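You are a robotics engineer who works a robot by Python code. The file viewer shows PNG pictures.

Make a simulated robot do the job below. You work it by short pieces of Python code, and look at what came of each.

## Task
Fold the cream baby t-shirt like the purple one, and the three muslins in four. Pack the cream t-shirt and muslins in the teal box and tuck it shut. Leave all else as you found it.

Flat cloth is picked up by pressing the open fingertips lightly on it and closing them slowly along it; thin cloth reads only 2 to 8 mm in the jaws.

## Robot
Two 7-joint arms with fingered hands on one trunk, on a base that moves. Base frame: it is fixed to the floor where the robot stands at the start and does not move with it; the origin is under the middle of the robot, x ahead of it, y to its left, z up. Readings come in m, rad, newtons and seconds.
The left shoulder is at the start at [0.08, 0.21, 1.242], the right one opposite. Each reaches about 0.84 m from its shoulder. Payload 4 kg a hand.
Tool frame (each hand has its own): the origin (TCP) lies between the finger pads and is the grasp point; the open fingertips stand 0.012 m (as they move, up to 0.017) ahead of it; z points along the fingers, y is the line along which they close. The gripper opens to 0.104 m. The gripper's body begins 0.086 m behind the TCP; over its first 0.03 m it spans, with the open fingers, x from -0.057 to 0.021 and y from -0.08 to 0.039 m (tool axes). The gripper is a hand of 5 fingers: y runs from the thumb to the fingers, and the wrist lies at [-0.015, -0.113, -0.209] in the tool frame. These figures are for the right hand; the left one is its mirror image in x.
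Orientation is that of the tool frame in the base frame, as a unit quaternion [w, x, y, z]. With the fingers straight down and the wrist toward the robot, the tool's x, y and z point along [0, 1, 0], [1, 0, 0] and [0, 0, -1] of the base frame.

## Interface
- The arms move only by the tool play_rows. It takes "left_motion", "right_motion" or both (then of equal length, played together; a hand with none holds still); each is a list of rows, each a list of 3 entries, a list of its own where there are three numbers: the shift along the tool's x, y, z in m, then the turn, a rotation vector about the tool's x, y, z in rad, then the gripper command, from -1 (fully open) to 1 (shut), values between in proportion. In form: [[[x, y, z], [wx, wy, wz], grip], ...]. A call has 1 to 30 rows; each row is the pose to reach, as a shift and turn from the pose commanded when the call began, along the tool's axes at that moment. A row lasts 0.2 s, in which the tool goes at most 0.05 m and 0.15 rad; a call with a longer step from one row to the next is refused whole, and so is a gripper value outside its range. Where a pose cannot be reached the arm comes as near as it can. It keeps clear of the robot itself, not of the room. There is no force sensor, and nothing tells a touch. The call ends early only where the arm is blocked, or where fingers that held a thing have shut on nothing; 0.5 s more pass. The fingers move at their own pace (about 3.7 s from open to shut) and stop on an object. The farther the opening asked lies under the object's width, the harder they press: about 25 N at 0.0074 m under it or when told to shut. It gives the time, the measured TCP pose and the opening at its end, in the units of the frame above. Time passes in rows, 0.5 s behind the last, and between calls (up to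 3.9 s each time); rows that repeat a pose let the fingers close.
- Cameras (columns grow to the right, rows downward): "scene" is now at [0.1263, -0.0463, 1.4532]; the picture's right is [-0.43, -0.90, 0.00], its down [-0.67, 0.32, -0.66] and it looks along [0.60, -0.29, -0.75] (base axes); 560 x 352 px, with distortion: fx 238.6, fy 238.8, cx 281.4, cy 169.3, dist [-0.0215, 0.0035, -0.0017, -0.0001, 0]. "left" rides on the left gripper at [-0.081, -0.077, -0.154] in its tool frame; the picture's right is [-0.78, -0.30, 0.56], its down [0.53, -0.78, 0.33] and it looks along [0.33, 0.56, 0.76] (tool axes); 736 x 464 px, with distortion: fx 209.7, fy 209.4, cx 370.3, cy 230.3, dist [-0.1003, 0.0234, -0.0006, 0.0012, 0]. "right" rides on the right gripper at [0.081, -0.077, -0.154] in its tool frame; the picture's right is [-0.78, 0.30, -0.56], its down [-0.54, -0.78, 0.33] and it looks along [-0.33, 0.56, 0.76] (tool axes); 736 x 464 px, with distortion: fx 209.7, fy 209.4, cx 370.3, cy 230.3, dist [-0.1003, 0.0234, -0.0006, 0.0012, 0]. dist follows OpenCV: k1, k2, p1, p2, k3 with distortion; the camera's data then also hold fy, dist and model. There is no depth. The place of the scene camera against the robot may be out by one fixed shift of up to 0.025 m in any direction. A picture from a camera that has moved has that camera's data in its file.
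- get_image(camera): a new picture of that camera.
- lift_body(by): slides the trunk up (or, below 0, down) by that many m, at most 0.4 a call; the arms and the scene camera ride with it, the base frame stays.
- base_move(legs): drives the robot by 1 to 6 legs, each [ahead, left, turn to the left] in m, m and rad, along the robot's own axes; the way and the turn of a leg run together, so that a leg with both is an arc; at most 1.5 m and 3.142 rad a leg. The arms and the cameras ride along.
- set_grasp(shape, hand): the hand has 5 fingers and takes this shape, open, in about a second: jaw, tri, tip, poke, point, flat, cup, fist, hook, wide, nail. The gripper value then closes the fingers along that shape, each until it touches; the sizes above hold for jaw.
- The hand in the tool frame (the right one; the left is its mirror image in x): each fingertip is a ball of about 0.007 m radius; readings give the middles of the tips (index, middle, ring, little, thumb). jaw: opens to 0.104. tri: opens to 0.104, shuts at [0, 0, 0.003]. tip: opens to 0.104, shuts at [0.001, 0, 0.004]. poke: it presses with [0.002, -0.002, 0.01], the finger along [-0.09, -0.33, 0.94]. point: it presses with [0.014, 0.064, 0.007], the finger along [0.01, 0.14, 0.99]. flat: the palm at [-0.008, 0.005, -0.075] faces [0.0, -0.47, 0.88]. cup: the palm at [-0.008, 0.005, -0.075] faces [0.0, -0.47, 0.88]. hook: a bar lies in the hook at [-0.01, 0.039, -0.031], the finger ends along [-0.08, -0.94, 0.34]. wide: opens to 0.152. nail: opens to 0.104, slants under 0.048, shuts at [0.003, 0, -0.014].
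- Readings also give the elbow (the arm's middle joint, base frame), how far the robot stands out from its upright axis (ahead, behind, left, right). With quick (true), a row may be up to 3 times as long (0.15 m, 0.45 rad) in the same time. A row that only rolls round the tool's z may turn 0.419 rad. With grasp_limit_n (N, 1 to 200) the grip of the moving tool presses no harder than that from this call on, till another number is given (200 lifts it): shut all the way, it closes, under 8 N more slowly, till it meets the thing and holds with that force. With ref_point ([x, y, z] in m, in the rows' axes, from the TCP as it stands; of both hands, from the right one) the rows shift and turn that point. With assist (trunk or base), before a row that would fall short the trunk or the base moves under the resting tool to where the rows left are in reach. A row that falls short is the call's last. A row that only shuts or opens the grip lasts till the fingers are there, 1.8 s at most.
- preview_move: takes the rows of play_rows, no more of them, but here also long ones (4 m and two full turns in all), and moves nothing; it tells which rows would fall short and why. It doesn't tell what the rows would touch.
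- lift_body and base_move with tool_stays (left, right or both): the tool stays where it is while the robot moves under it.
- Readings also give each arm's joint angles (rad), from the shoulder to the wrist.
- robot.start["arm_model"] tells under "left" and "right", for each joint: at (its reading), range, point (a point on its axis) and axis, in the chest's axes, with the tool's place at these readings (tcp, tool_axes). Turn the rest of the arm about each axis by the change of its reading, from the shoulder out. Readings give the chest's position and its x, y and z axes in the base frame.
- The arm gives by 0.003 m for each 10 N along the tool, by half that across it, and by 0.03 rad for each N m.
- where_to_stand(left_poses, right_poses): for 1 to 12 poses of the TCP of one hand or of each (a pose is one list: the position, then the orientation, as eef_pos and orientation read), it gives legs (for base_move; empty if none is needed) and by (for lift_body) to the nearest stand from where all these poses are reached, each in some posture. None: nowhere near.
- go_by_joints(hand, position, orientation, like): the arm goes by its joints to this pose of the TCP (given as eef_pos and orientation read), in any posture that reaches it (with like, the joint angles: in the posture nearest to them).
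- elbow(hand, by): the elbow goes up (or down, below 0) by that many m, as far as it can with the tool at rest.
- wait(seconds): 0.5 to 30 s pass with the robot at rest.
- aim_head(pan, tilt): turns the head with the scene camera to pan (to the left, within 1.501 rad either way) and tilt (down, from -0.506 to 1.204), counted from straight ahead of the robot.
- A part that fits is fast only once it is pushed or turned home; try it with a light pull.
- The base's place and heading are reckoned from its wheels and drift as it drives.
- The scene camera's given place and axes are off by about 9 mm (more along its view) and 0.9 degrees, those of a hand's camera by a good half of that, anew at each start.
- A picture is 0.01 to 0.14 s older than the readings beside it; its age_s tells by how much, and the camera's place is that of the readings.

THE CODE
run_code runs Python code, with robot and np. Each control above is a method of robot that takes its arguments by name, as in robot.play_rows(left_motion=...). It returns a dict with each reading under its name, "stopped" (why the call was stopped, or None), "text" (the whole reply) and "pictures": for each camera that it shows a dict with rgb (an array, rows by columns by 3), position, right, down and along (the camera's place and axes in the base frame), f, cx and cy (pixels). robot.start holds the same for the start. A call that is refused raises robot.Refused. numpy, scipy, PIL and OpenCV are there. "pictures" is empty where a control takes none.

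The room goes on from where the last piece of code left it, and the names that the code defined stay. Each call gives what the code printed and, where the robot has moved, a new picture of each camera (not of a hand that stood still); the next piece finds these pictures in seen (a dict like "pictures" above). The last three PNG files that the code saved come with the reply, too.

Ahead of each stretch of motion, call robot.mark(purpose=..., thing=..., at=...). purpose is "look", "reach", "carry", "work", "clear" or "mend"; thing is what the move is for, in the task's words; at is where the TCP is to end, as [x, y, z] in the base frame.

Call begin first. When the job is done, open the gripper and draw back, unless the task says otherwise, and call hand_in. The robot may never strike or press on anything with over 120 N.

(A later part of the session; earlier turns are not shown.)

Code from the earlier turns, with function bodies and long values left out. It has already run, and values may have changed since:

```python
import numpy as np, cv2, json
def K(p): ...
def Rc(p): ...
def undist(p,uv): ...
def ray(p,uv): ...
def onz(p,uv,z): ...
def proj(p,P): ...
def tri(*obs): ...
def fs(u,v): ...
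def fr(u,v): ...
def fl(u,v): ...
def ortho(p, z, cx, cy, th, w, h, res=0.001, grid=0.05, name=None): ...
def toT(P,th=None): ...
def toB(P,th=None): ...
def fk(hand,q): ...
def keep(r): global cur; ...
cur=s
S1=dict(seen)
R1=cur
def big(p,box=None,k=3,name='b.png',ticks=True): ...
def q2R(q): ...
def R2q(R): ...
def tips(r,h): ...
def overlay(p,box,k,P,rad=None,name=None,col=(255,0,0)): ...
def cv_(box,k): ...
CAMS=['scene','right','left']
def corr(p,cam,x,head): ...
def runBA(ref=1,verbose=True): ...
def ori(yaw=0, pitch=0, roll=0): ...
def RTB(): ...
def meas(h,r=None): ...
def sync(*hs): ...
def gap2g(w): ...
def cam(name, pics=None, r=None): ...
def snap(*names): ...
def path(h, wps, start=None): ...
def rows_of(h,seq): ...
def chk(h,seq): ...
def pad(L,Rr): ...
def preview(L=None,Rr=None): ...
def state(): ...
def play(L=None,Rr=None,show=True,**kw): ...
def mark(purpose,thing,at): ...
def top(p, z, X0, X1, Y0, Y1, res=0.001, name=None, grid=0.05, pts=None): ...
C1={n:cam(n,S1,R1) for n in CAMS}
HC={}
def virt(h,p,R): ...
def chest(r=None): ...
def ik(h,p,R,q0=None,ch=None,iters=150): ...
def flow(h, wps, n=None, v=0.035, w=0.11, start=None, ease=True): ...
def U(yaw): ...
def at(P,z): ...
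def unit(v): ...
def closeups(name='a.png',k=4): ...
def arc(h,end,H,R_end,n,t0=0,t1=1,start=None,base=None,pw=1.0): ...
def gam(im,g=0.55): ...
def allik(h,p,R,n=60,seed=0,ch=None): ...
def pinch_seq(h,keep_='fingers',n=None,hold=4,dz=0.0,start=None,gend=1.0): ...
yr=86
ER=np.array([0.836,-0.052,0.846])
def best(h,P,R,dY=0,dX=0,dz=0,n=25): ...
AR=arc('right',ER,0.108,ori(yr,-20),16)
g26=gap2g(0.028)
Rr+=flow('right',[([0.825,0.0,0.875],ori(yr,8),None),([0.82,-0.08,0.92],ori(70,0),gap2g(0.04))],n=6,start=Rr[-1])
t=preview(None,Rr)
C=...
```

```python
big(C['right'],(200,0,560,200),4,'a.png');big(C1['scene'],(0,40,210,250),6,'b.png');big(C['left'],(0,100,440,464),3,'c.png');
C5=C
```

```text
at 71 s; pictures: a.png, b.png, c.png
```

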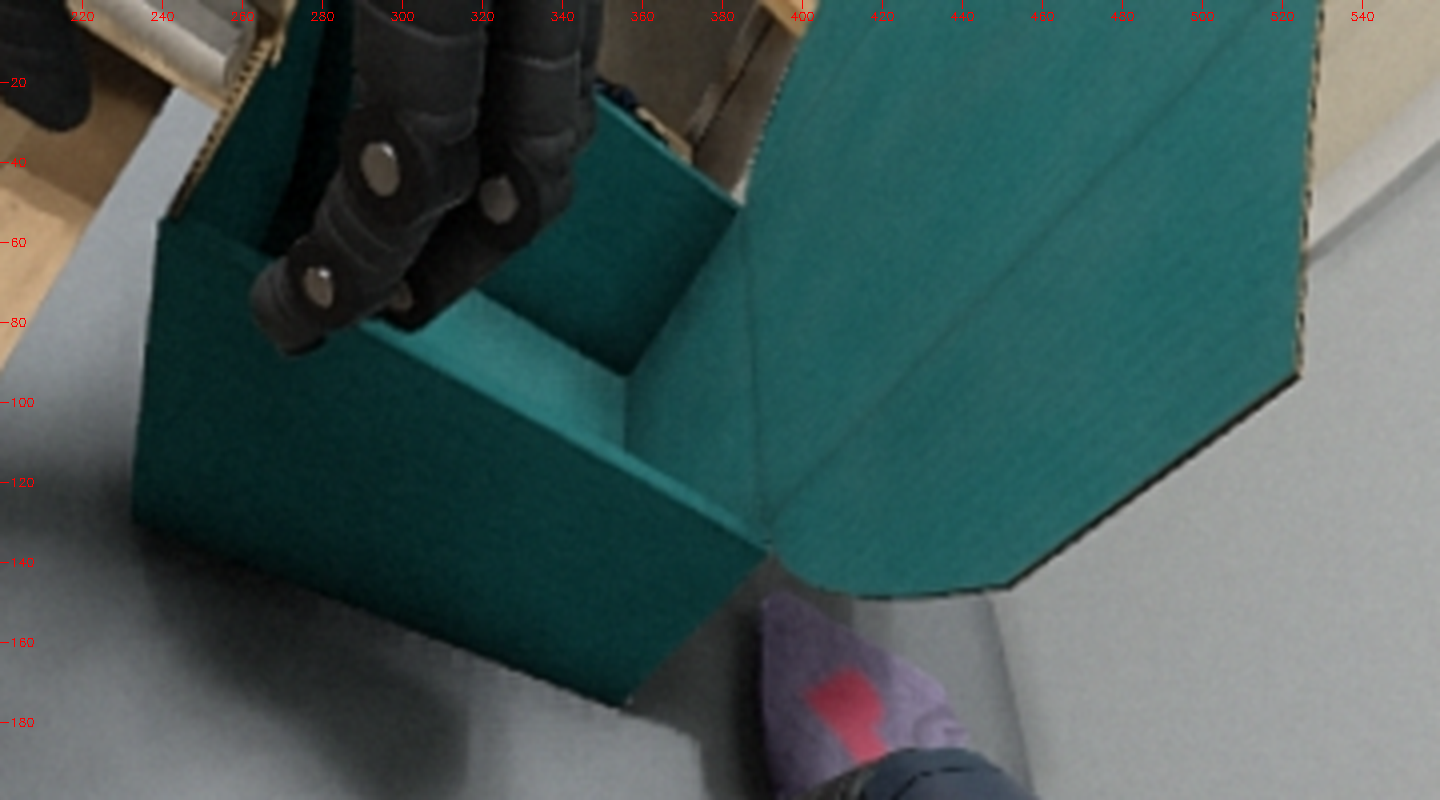

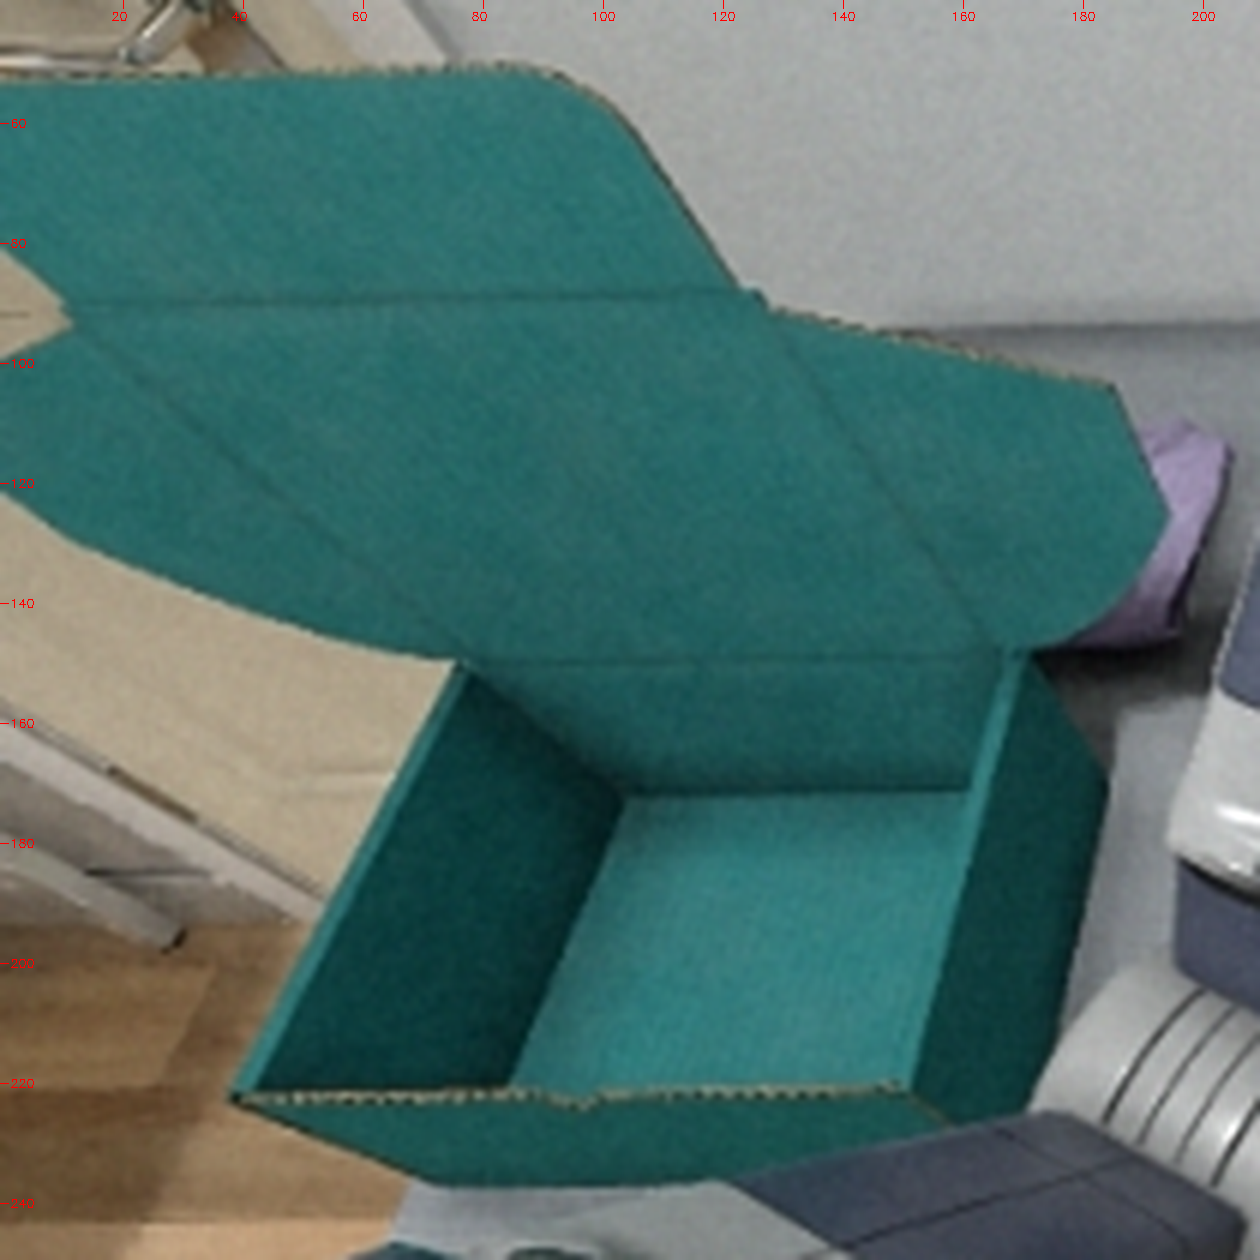

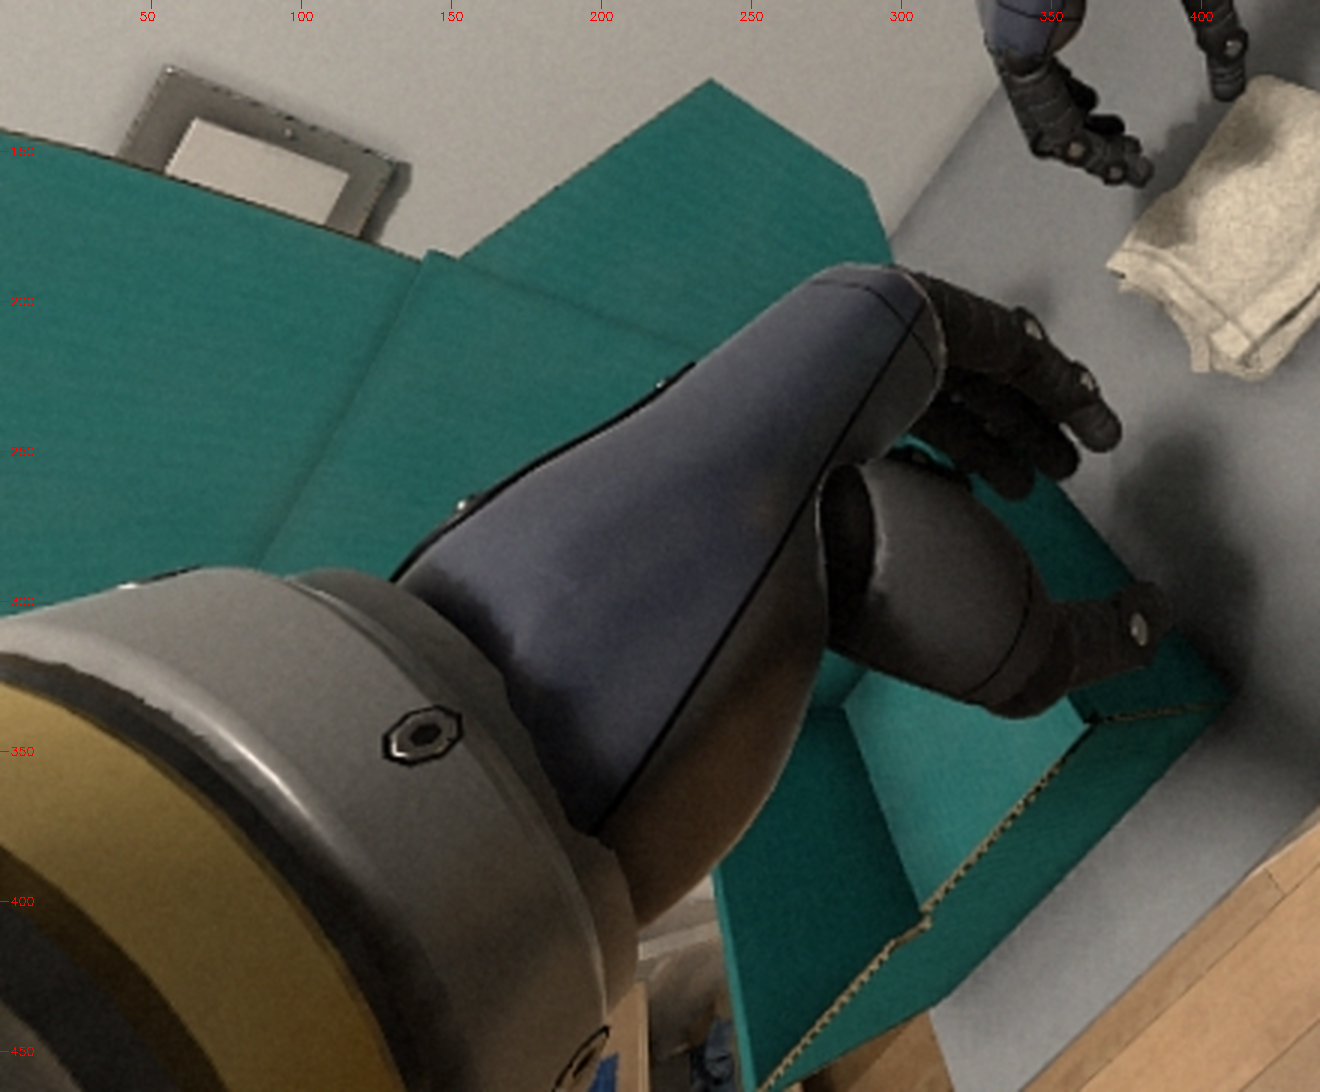

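```python
C1={n:cam(n,S1,R1) for n in CAMS}
for h in('left','right'):
    p,R=meas(h,R1);HC[h]=(R.T@(C1[h]['position']-p),R.T@Rc(C1[h]))
a_=cv_((200,0),4);b_=cv_((0,40),6);c_=cv_((0,100),3)
sc1,r5,l5=C1['scene'],C5['right'],C5['left']
BX={}
for n,o in {'FRtop':((sc1,b_(911,1092)),(r5,a_(160,220)),(l5,c_(1090,724))),
 'BRtop':((sc1,b_(1029,650)),(r5,a_(772,551))),
 'BLtop_in':((sc1,b_(470,664)),(r5,a_(740,207))),
 'BLfloor':((sc1,b_(623,795)),(r5,a_(627,375)),(l5,c_(845,710))),
 'FRbot':((r5,a_(132,519)),(l5,c_(1231,702))),
 'BRbot':((sc1,b_(1111,778)),(r5,a_(626,706))),
 'wing top':((sc1,b_(1115,386)),(r5,a_(1300,376)),(l5,c_(711,78))),
 'wing low':((sc1,b_(1171,515)),(r5,a_(1012,587)),(l5,c_(866,180))),
 'lidTR':((sc1,b_(757,288)),(l5,c_(430,250))),
 'FLtop':((sc1,b_(230,1098)),(l5,c_(752,1095))),
 'notch':((sc1,b_(578,1107)),(l5,c_(912,931))),
 }.items():
    X,e=tri(*o);BX[n]=X;print(n,X,e)
def onx(p,uv,X):
    o,d=ray(p,uv);return o+d*(X-o[0])/d[0]
for n,uv in (('flap top',b_(400,68)),('flap root R',b_(740,290)),('flap root L',b_(62,303)),('flap side R',b_(620,115)),('lid hinge R',b_(997,652)),('lid crease R top',b_(768,312)),('lid crease L top',b_(75,325))): print(n,onx(sc1,uv,0.868))
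```

```text
FRtop [0.6617 0.12   0.916 ] [0.0019, 0.0024, 0.0037]
BRtop [0.8674 0.121  0.9148] [0.0014, 0.0014]
BLtop_in [0.8605 0.372  0.9165] [0.0023, 0.0023]
BLfloor [0.8596 0.3748 0.8024] [0.0034, 0.0014, 0.0023]
FRbot [0.661  0.1208 0.8011] [0.0013, 0.0013]
BRbot [0.8688 0.122  0.8047] [0.0007, 0.0007]
wing top [0.8682 0.0295 1.0699] [0.0007, 0.0007, 0.0001]
wing low [0.8689 0.03   1.0006] [0.0013, 0.0008, 0.0011]
lidTR [0.8694 0.1344 1.1145] [0.0002, 0.0002]
FLtop [0.6642 0.3867 0.9078] [0.0003, 0.0003]
notch [0.6569 0.2405 0.9187] [0.0008, 0.0008]
flap top [0.868  0.1934 1.1942]
flap root R [0.868  0.1392 1.1149]
flap root L [0.868 0.371 1.114]
flap side R [0.868  0.1393 1.1785]
lid hinge R [0.868  0.1354 0.9151]
lid crease R top [0.868  0.1348 1.1057]
lid crease L top [0.868  0.3755 1.1048]
at 71 s; pictures: none, as the robot has not moved
```

```python
w=0.044;gw=gap2g(w);hw=w/2+0.0075
yr=88
PR=at(np.array([0.824,-0.178,0])+U(yr)*hw,0.8155)
Rr=flow('right',[(PR+[0,0,0.045],ori(yr,10),gw),(PR,None,None)],n=9)
L=flow('left',[([0.62,0.27,1.0],ori(-25,10),None)],n=9)
t=preview(L,Rr)
if 'every row is in reach' in t:
    mark('reach','folded cream t-shirt, fold edge',PR)
    play(L,Rr);C=snap();big(C['right'],(260,160,460,360),4,'a.png');print(np.array(cur['right_fingertips'])[[0,1,4]])
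```

```text
left max step [0.031 0.026] rows 9
right max step [0.018 0.068] rows 9
left hand would fall short: row 9 (row 9: joint 1, 6 at its end (1 is at the shoulder); short by 0.018 m and 0.017 rad; another posture of the arm reaches the last pose; with assist the robot looks for a place from which the rows are in reach)
left fingertips at the last pose, as now bent (base frame): [[0.69, -0.009, 1.001], [0.702, 0.003, 1.001], [0.715, 0.014, 1.005], [0.725, 0.023, 1.017], [0.658, 0.035, 0.993]]
right fingertips at the last pose, as now bent (base frame): [[0.712, -0.423, 0.817], [0.727, -0.43, 0.817], [0.743, -0.437, 0.821], [0.756, -0.444, 0.833], [0.696, -0.475, 0.808]]
at 71 s; pictures: scene
```

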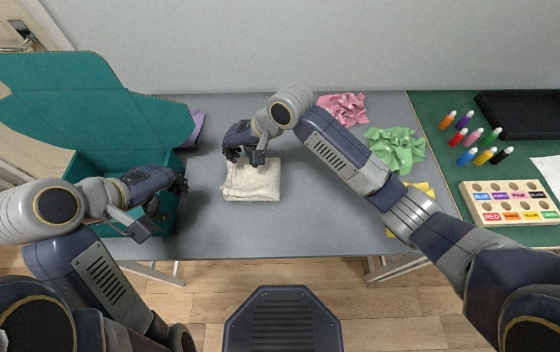

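```python
L=flow('left',[([0.68,0.24,1.0],ori(5,10),None)],n=9)
t=preview(L,Rr)
if 'every row is in reach' in t:
    mark('reach','folded cream t-shirt, fold edge',PR)
    play(L,Rr);C=snap();big(C['right'],(260,160,460,360),4,'a.png');print(np.array(cur['right_fingertips'])[[0,1,4]])
```

```text
left max step [0.026 0.064] rows 9
right max step [0.018 0.068] rows 9
every row is in reach
left fingertips at the last pose, as now bent (base frame): [[0.744, -0.049, 1.001], [0.749, -0.033, 1.001], [0.755, -0.017, 1.005], [0.759, -0.004, 1.018], [0.694, -0.027, 0.993]]
right fingertips at the last pose, as now bent (base frame): [[0.712, -0.423, 0.817], [0.727, -0.43, 0.817], [0.743, -0.437, 0.821], [0.756, -0.444, 0.833], [0.696, -0.475, 0.808]]
left T [0.6795 0.241  1.0006] err mm [-0.5  1.   0.6] rot [0.001 0.002 0.003] gap 0.0391 q [0.764, 0.255, 0.433, 2.211, 0.656, -1.932, -0.712] elb [0.48 0.07 0.95]
right T [ 0.8246 -0.148   0.8175] err mm [-0.4  0.5  2. ] rot [ 0.001  0.001 -0.   ] gap 0.0443 q [0.293, 0.562, -0.862, 1.201, 1.161, -1.21, -1.183] elb [ 0.57 -0.44  0.98]
t 73.5 chest [ 0.3574 -0.1744  1.2417]
[[ 0.0053  0.029   0.004 ]
 [-0.01    0.0289  0.0037]
 [-0.0004 -0.0296  0.0029]]
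at 74 s; pictures: scene, right, left, a.png
```

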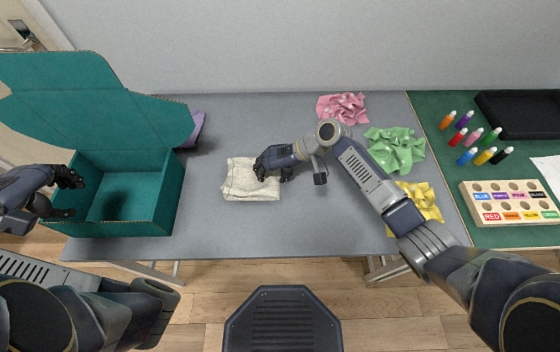

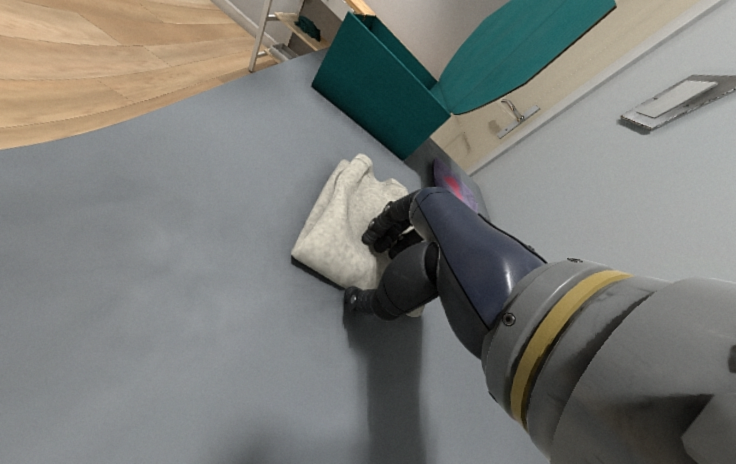

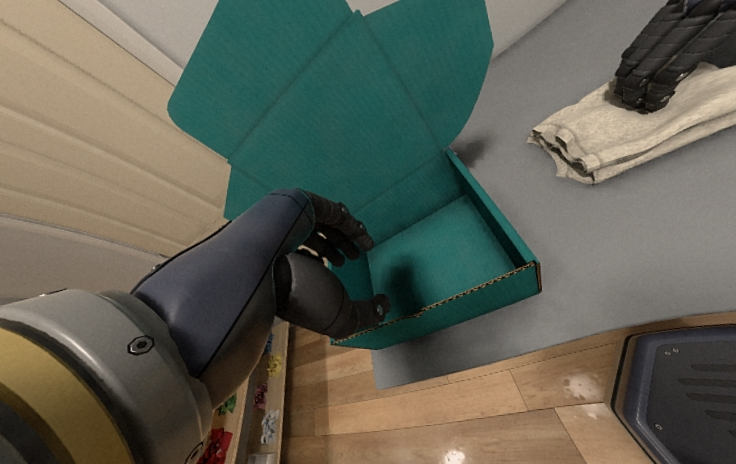

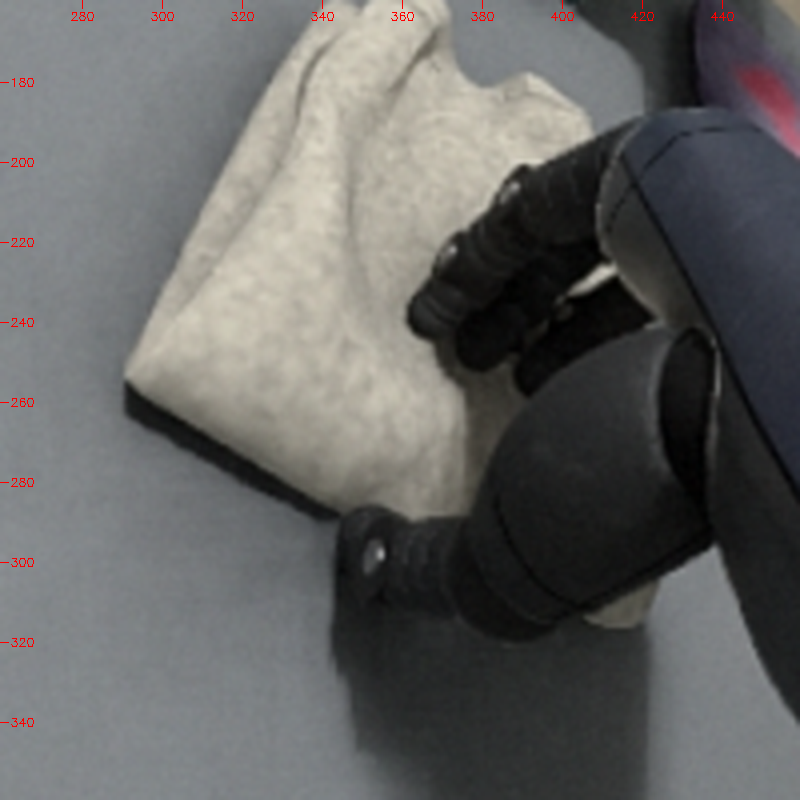

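```python
mark('carry','folded cream t-shirt into the teal box',[0.765,0.31,0.84])
play(None,pinch_seq('right','fingers',dz=-0.0005),grasp_limit_n=10);print(np.array(cur['right_fingertips'])[[0,1,4]]);C=snap()
big(C['right'],(260,160,460,360),4,'a.png');big(C['left'],(500,0,736,240),4,'b.png')
Rr=flow('right',[([0.822,-0.115,0.88],ori(88,8),None),([0.81,-0.075,0.96],ori(88,5),None),([0.785,-0.065,1.03],ori(90,3),None),([0.765,-0.08,1.11],ori(90,3),None)],v=0.025)
t=preview(None,Rr)
```

```text
left T [0.6794 0.2409 1.0007] err mm [-0.6  0.9  0.7] rot [0.001 0.002 0.003] gap 0.0391 q [0.764, 0.255, 0.433, 2.211, 0.658, -1.932, -0.712] elb [0.48 0.07 0.95]
right T [ 0.8254 -0.1268  0.8181] err mm [-0.4  0.7  3.1] rot [ 0.001  0.001 -0.   ] gap 0.0133 q [0.229, 0.581, -0.859, 1.176, 1.159, -1.169, -1.15] elb [ 0.58 -0.44  0.98]
t 76.4 chest [ 0.3573 -0.1746  1.2417]
[[ 0.0059  0.011   0.0024]
 [-0.0106  0.0117  0.0028]
 [ 0.0007 -0.0076  0.0008]]
right max step [0.028 0.018] rows 14
every row is in reach
right fingertips at the last pose, as now bent (base frame): [[0.675, -0.352, 1.107], [0.691, -0.358, 1.108], [0.705, -0.368, 1.11], [0.719, -0.373, 1.123], [0.674, -0.369, 1.109]]
at 78 s; pictures: scene, right, a.png, b.png
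```

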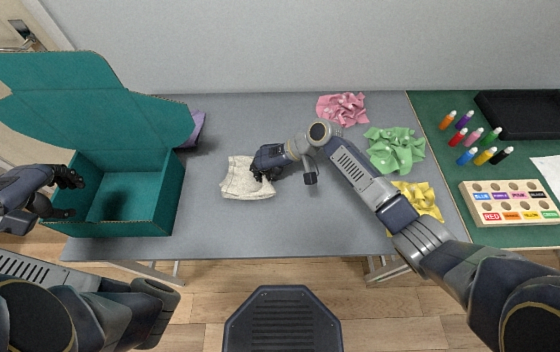

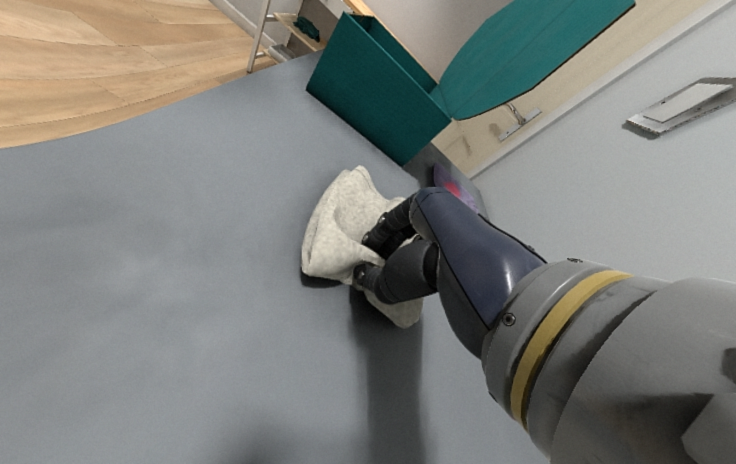

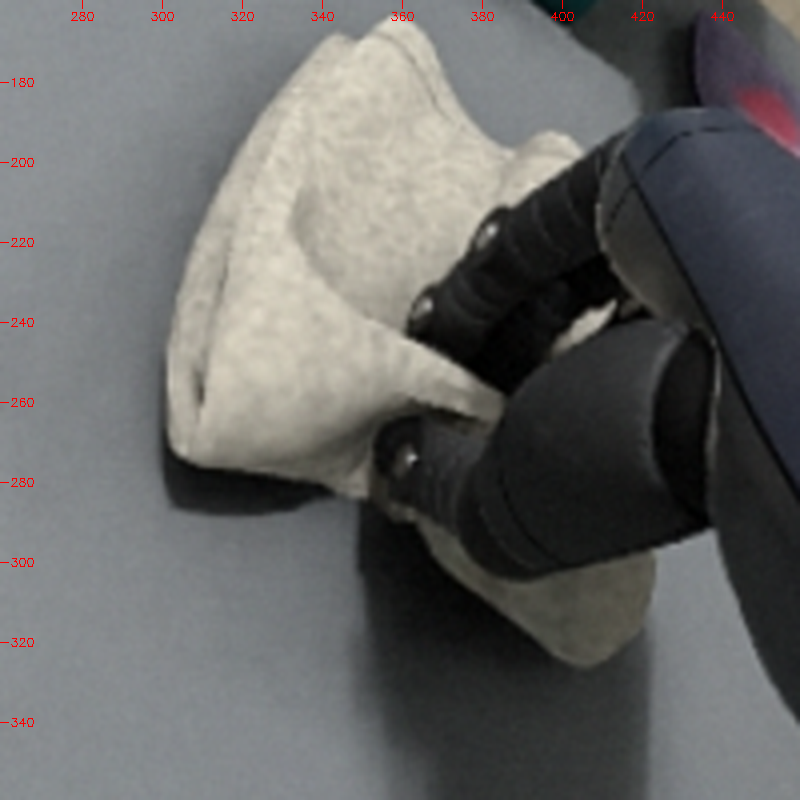

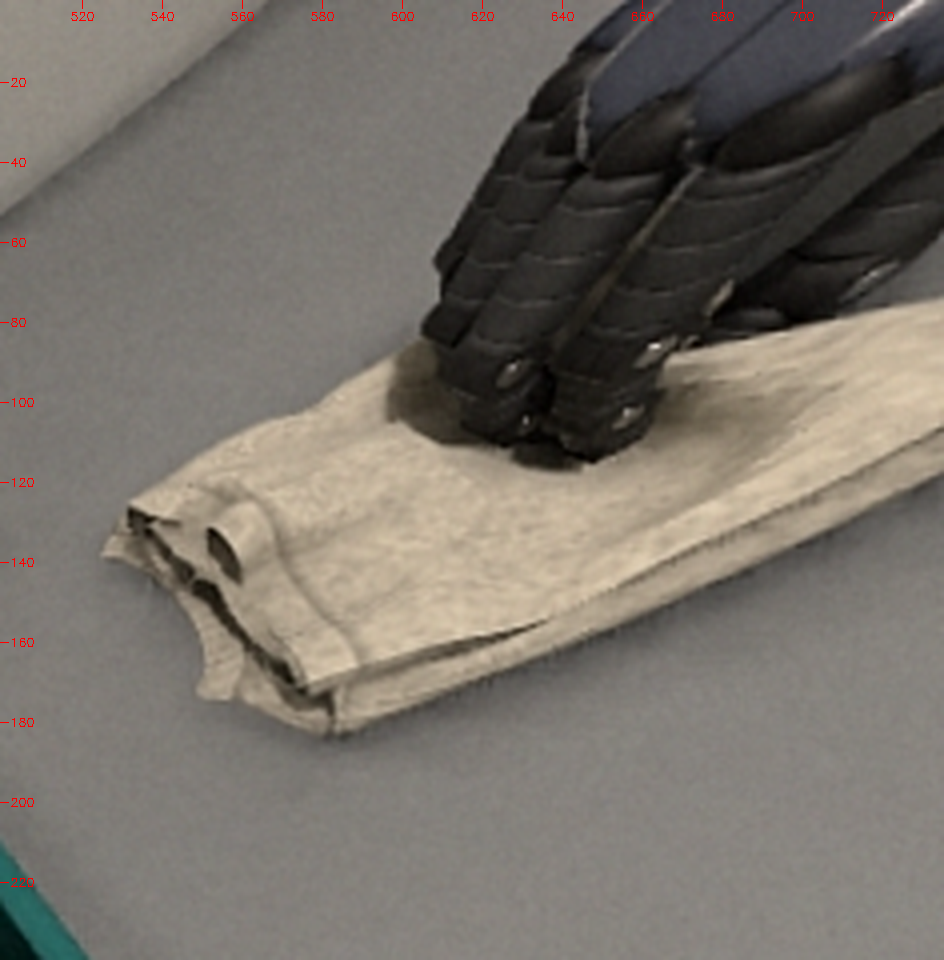

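```python
play(None,Rr);C=snap();print(np.array(cur['right_fingertips'])[[0,1,4]])
big(C['right'],(200,160,500,464),4,'a.png');big(C['left'],(400,0,736,240),4,'b.png');big(C['scene'],(120,40,380,240),5,'c.png');
```

```text
left T [0.6796 0.2413 1.0006] err mm [-0.4  1.3  0.6] rot [0.001 0.002 0.003] gap 0.0391 q [0.764, 0.255, 0.433, 2.211, 0.658, -1.934, -0.712] elb [0.48 0.07 0.95]
right T [ 0.7643 -0.0791  1.1115] err mm [-0.7  0.9  1.5] rot [ 0.001 -0.004  0.003] gap 0.0062 q [0.01, 1.14, -0.731, 1.581, 1.25, -1.663, -0.321] elb [ 0.7 -0.4  1.1]
t 81.2 chest [ 0.358  -0.1742  1.2417]
[[ 0.0059  0.0097  0.0041]
 [-0.0099  0.0089  0.0032]
 [ 0.0007 -0.0062  0.0022]]
at 82 s; pictures: scene, right, a.png, b.png, c.png
```

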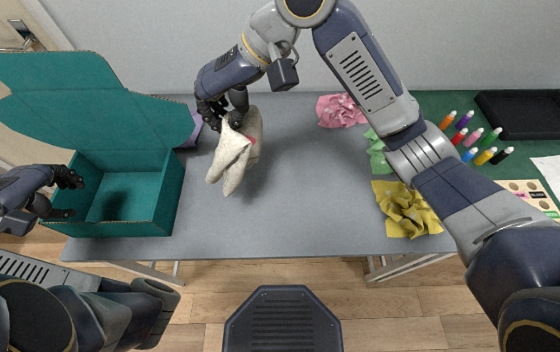

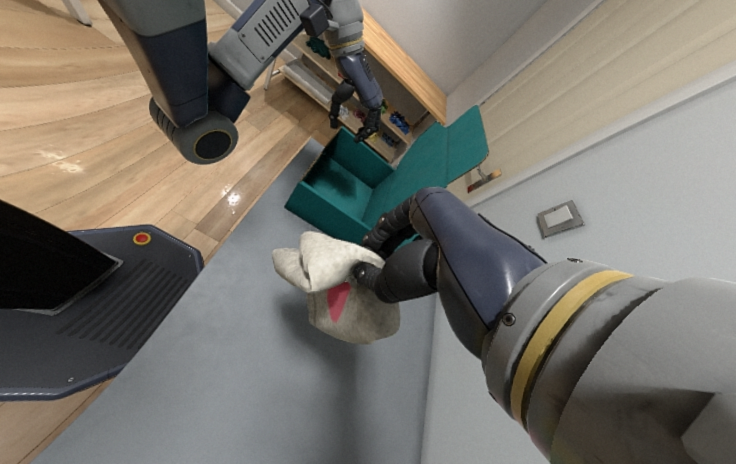

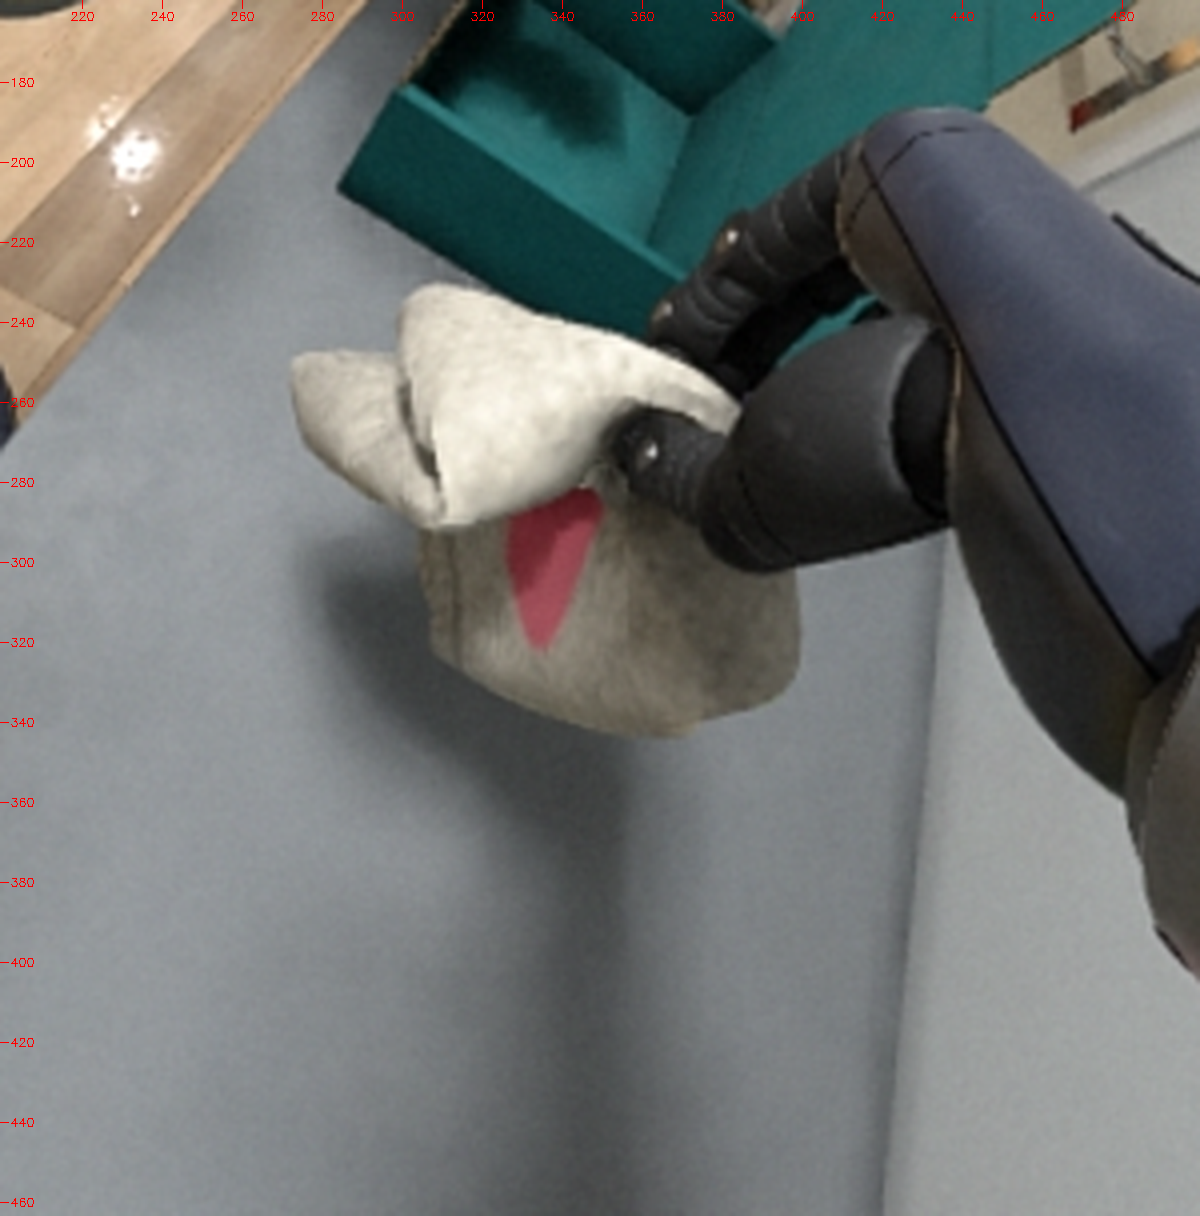

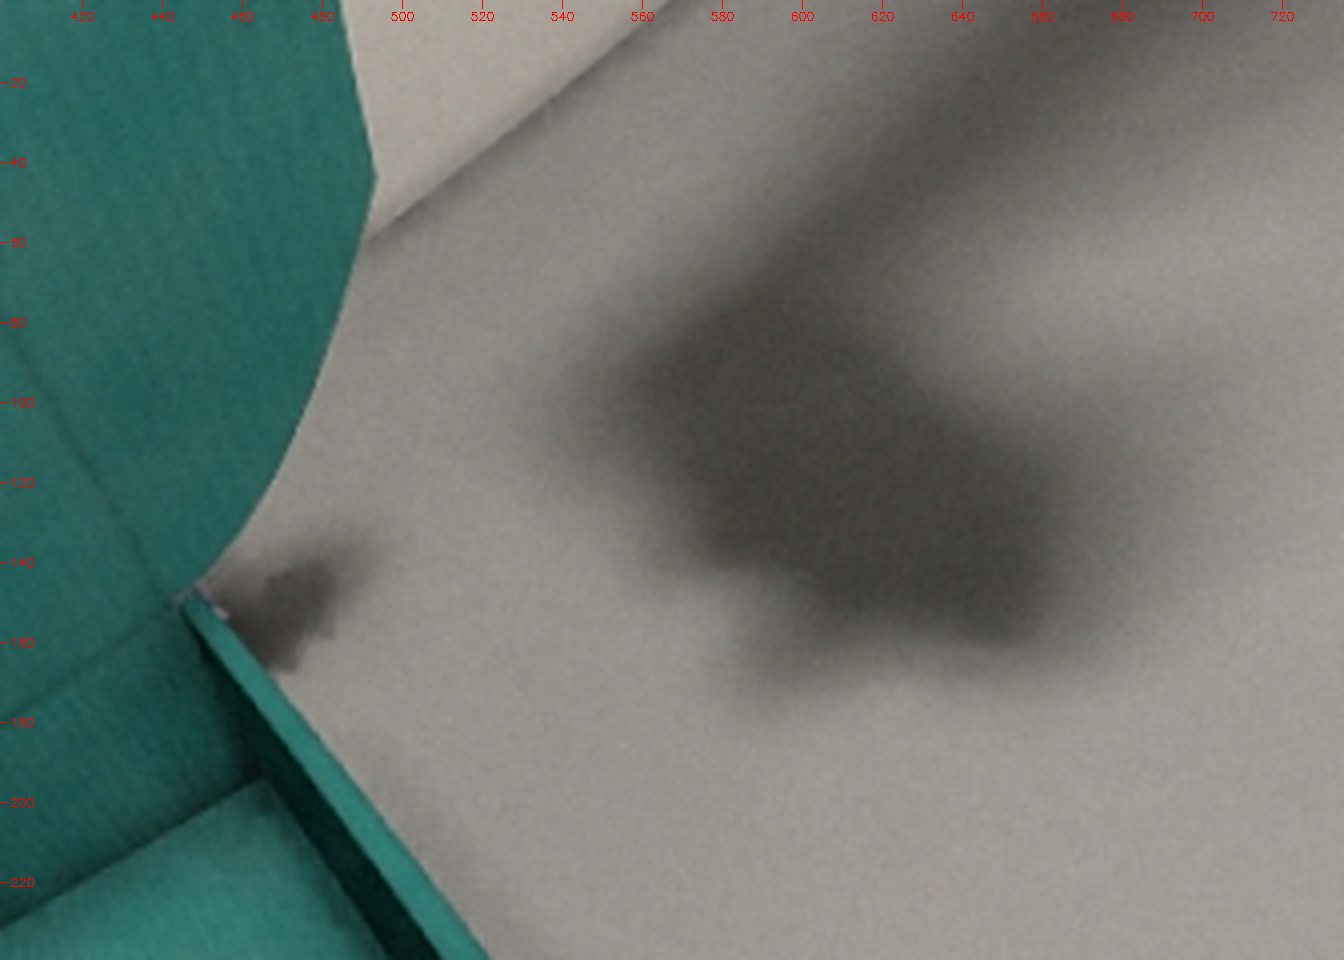

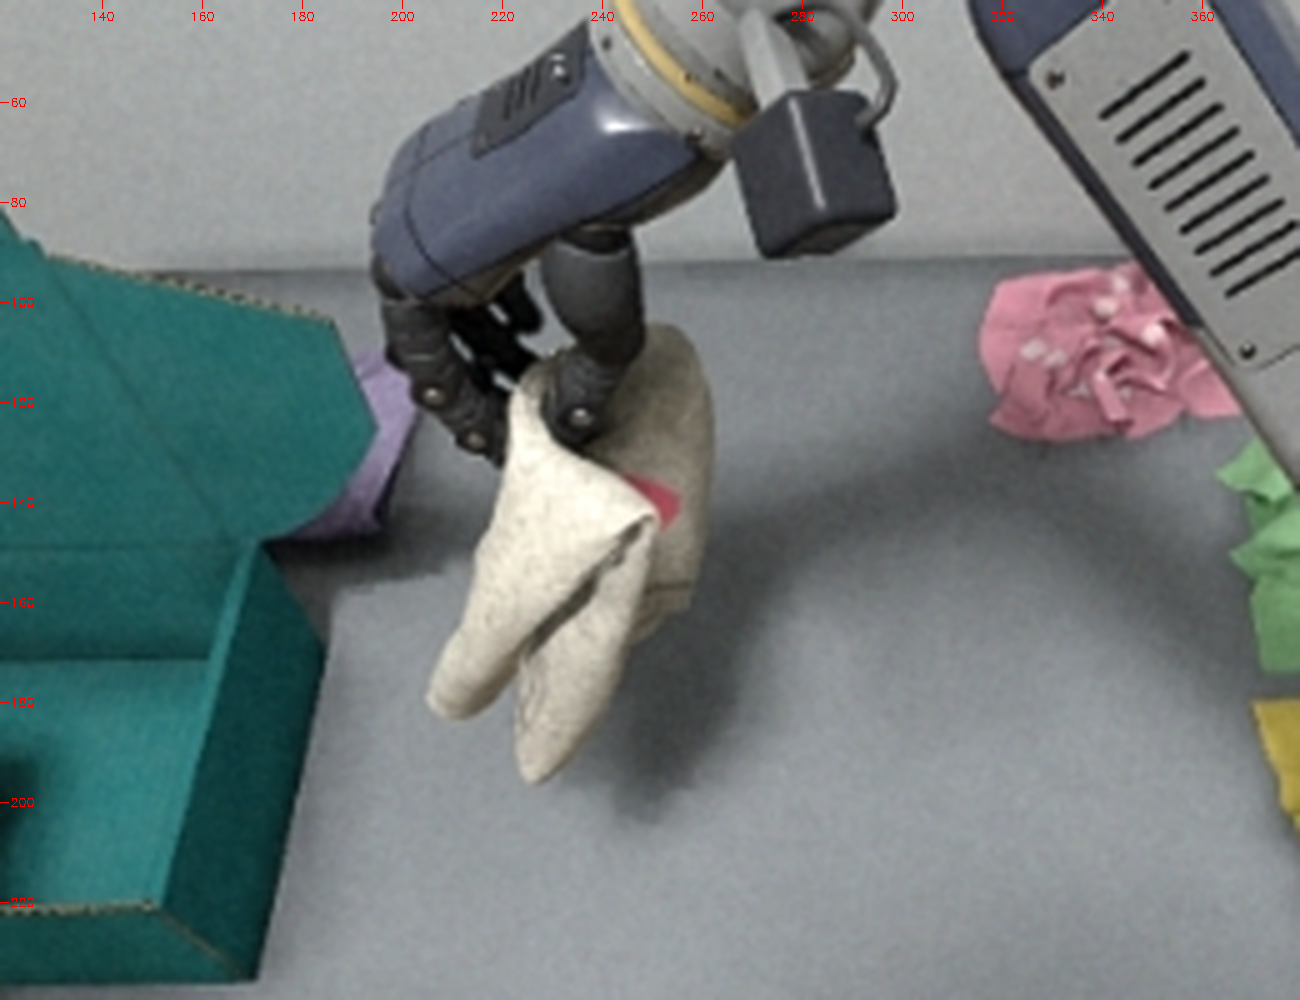

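```python
a_=cv_((200,160),4);c_=cv_((120,40),5)
for n,(u,v) in {'chest near':(c_(535,780),a_(293,365)),'hem near':(c_(440,712),a_(412,295)),'fold near':(c_(655,518),a_(440,523)),'chest far':(c_(690,608),a_(432,655)),'fold far':(c_(665,326),a_(790,680))}.items():
    print(n,*tri((C['scene'],u),(C['right'],v)))
cp,cR=chest()
for P,o in (([0.765,0.18,1.11],(90,3)),([0.765,0.19,0.98],(90,3)),([0.765,0.31,0.84],(90,-10)),([0.765,0.335,0.845],(90,15))):
    q,e,pts=ik('right',P,ori(*o),ch=(cp+[0,0.26,0],cR));print(round(e,4),q.round(2),pts[3].round(2),pts[5].round(2))
```

```text
chest near [ 0.6903 -0.0619  0.9867] [0.0012, 0.0012]
hem near [ 0.711  -0.0258  1.0058] [0.0023, 0.0023]
fold near [ 0.7247 -0.1234  1.1143] [0.0016, 0.0016]
chest far [ 0.7732 -0.1235  0.9879] [0.0025, 0.0025]
fold far [ 0.8073 -0.1228  1.1208] [0.0016, 0.0016]
0.0 [ 0.01  1.14 -0.73  1.57  1.25 -1.66 -0.34] [ 0.7  -0.14  1.1 ] [0.78 0.06 1.31]
0.0001 [ 0.07  0.83 -0.88  1.56  1.07 -1.45 -0.52] [ 0.65 -0.16  1.03] [0.78 0.07 1.18]
0.0 [-0.43  0.96 -0.98  0.86  0.98 -1.12 -0.52] [ 0.66 -0.04  1.06] [0.78 0.23 1.07]
0.0 [-0.29  0.74 -0.86  1.    1.17 -0.83 -0.85] [ 0.62 -0.08  1.01] [0.78 0.17 1.02]
at 82 s; pictures: none, as the robot has not moved
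```

```python
mark('carry','folded cream t-shirt into the teal box',[0.765,0.18,1.11])
def base(ahead,left,turn=0.0,**kw):
    r=keep(robot.base_move(legs=[[ahead,left,turn]],**kw));sync();state();print(cur['robot x, y, heading']);return r
base(0.0,0.26)
C=snap()
BOXP=np.array([[0.661,0.121,0.916],[0.868,0.121,0.916],[0.868,0.385,0.916],[0.661,0.385,0.916],[0.661,0.121,0.801],[0.661,0.385,0.801],[0.868,0.030,1.07],[0.868,0.030,1.0],[0.869,0.134,1.114]])
overlay(C['scene'],(100,20,420,300),4,BOXP,name='a.png');overlay(C['left'],(250,0,736,464),2.5,BOXP,name='b.png');
```

```text
left T [0.6832 0.4977 0.9999] err mm [0. 0. 0.] rot [0. 0. 0.] gap 0.0391 q [0.764, 0.253, 0.433, 2.211, 0.658, -1.932, -0.712] elb [0.49 0.32 0.95]
right T [0.7671 0.1777 1.1108] err mm [0. 0. 0.] rot [0. 0. 0.] gap 0.0062 q [0.009, 1.14, -0.733, 1.58, 1.25, -1.663, -0.321] elb [ 0.7  -0.15  1.1 ]
t 85.2 chest [0.3606 0.0834 1.2417]
[0.3619, -0.0621, -0.399]
at 86 s; pictures: scene, right, left, a.png, b.png
```

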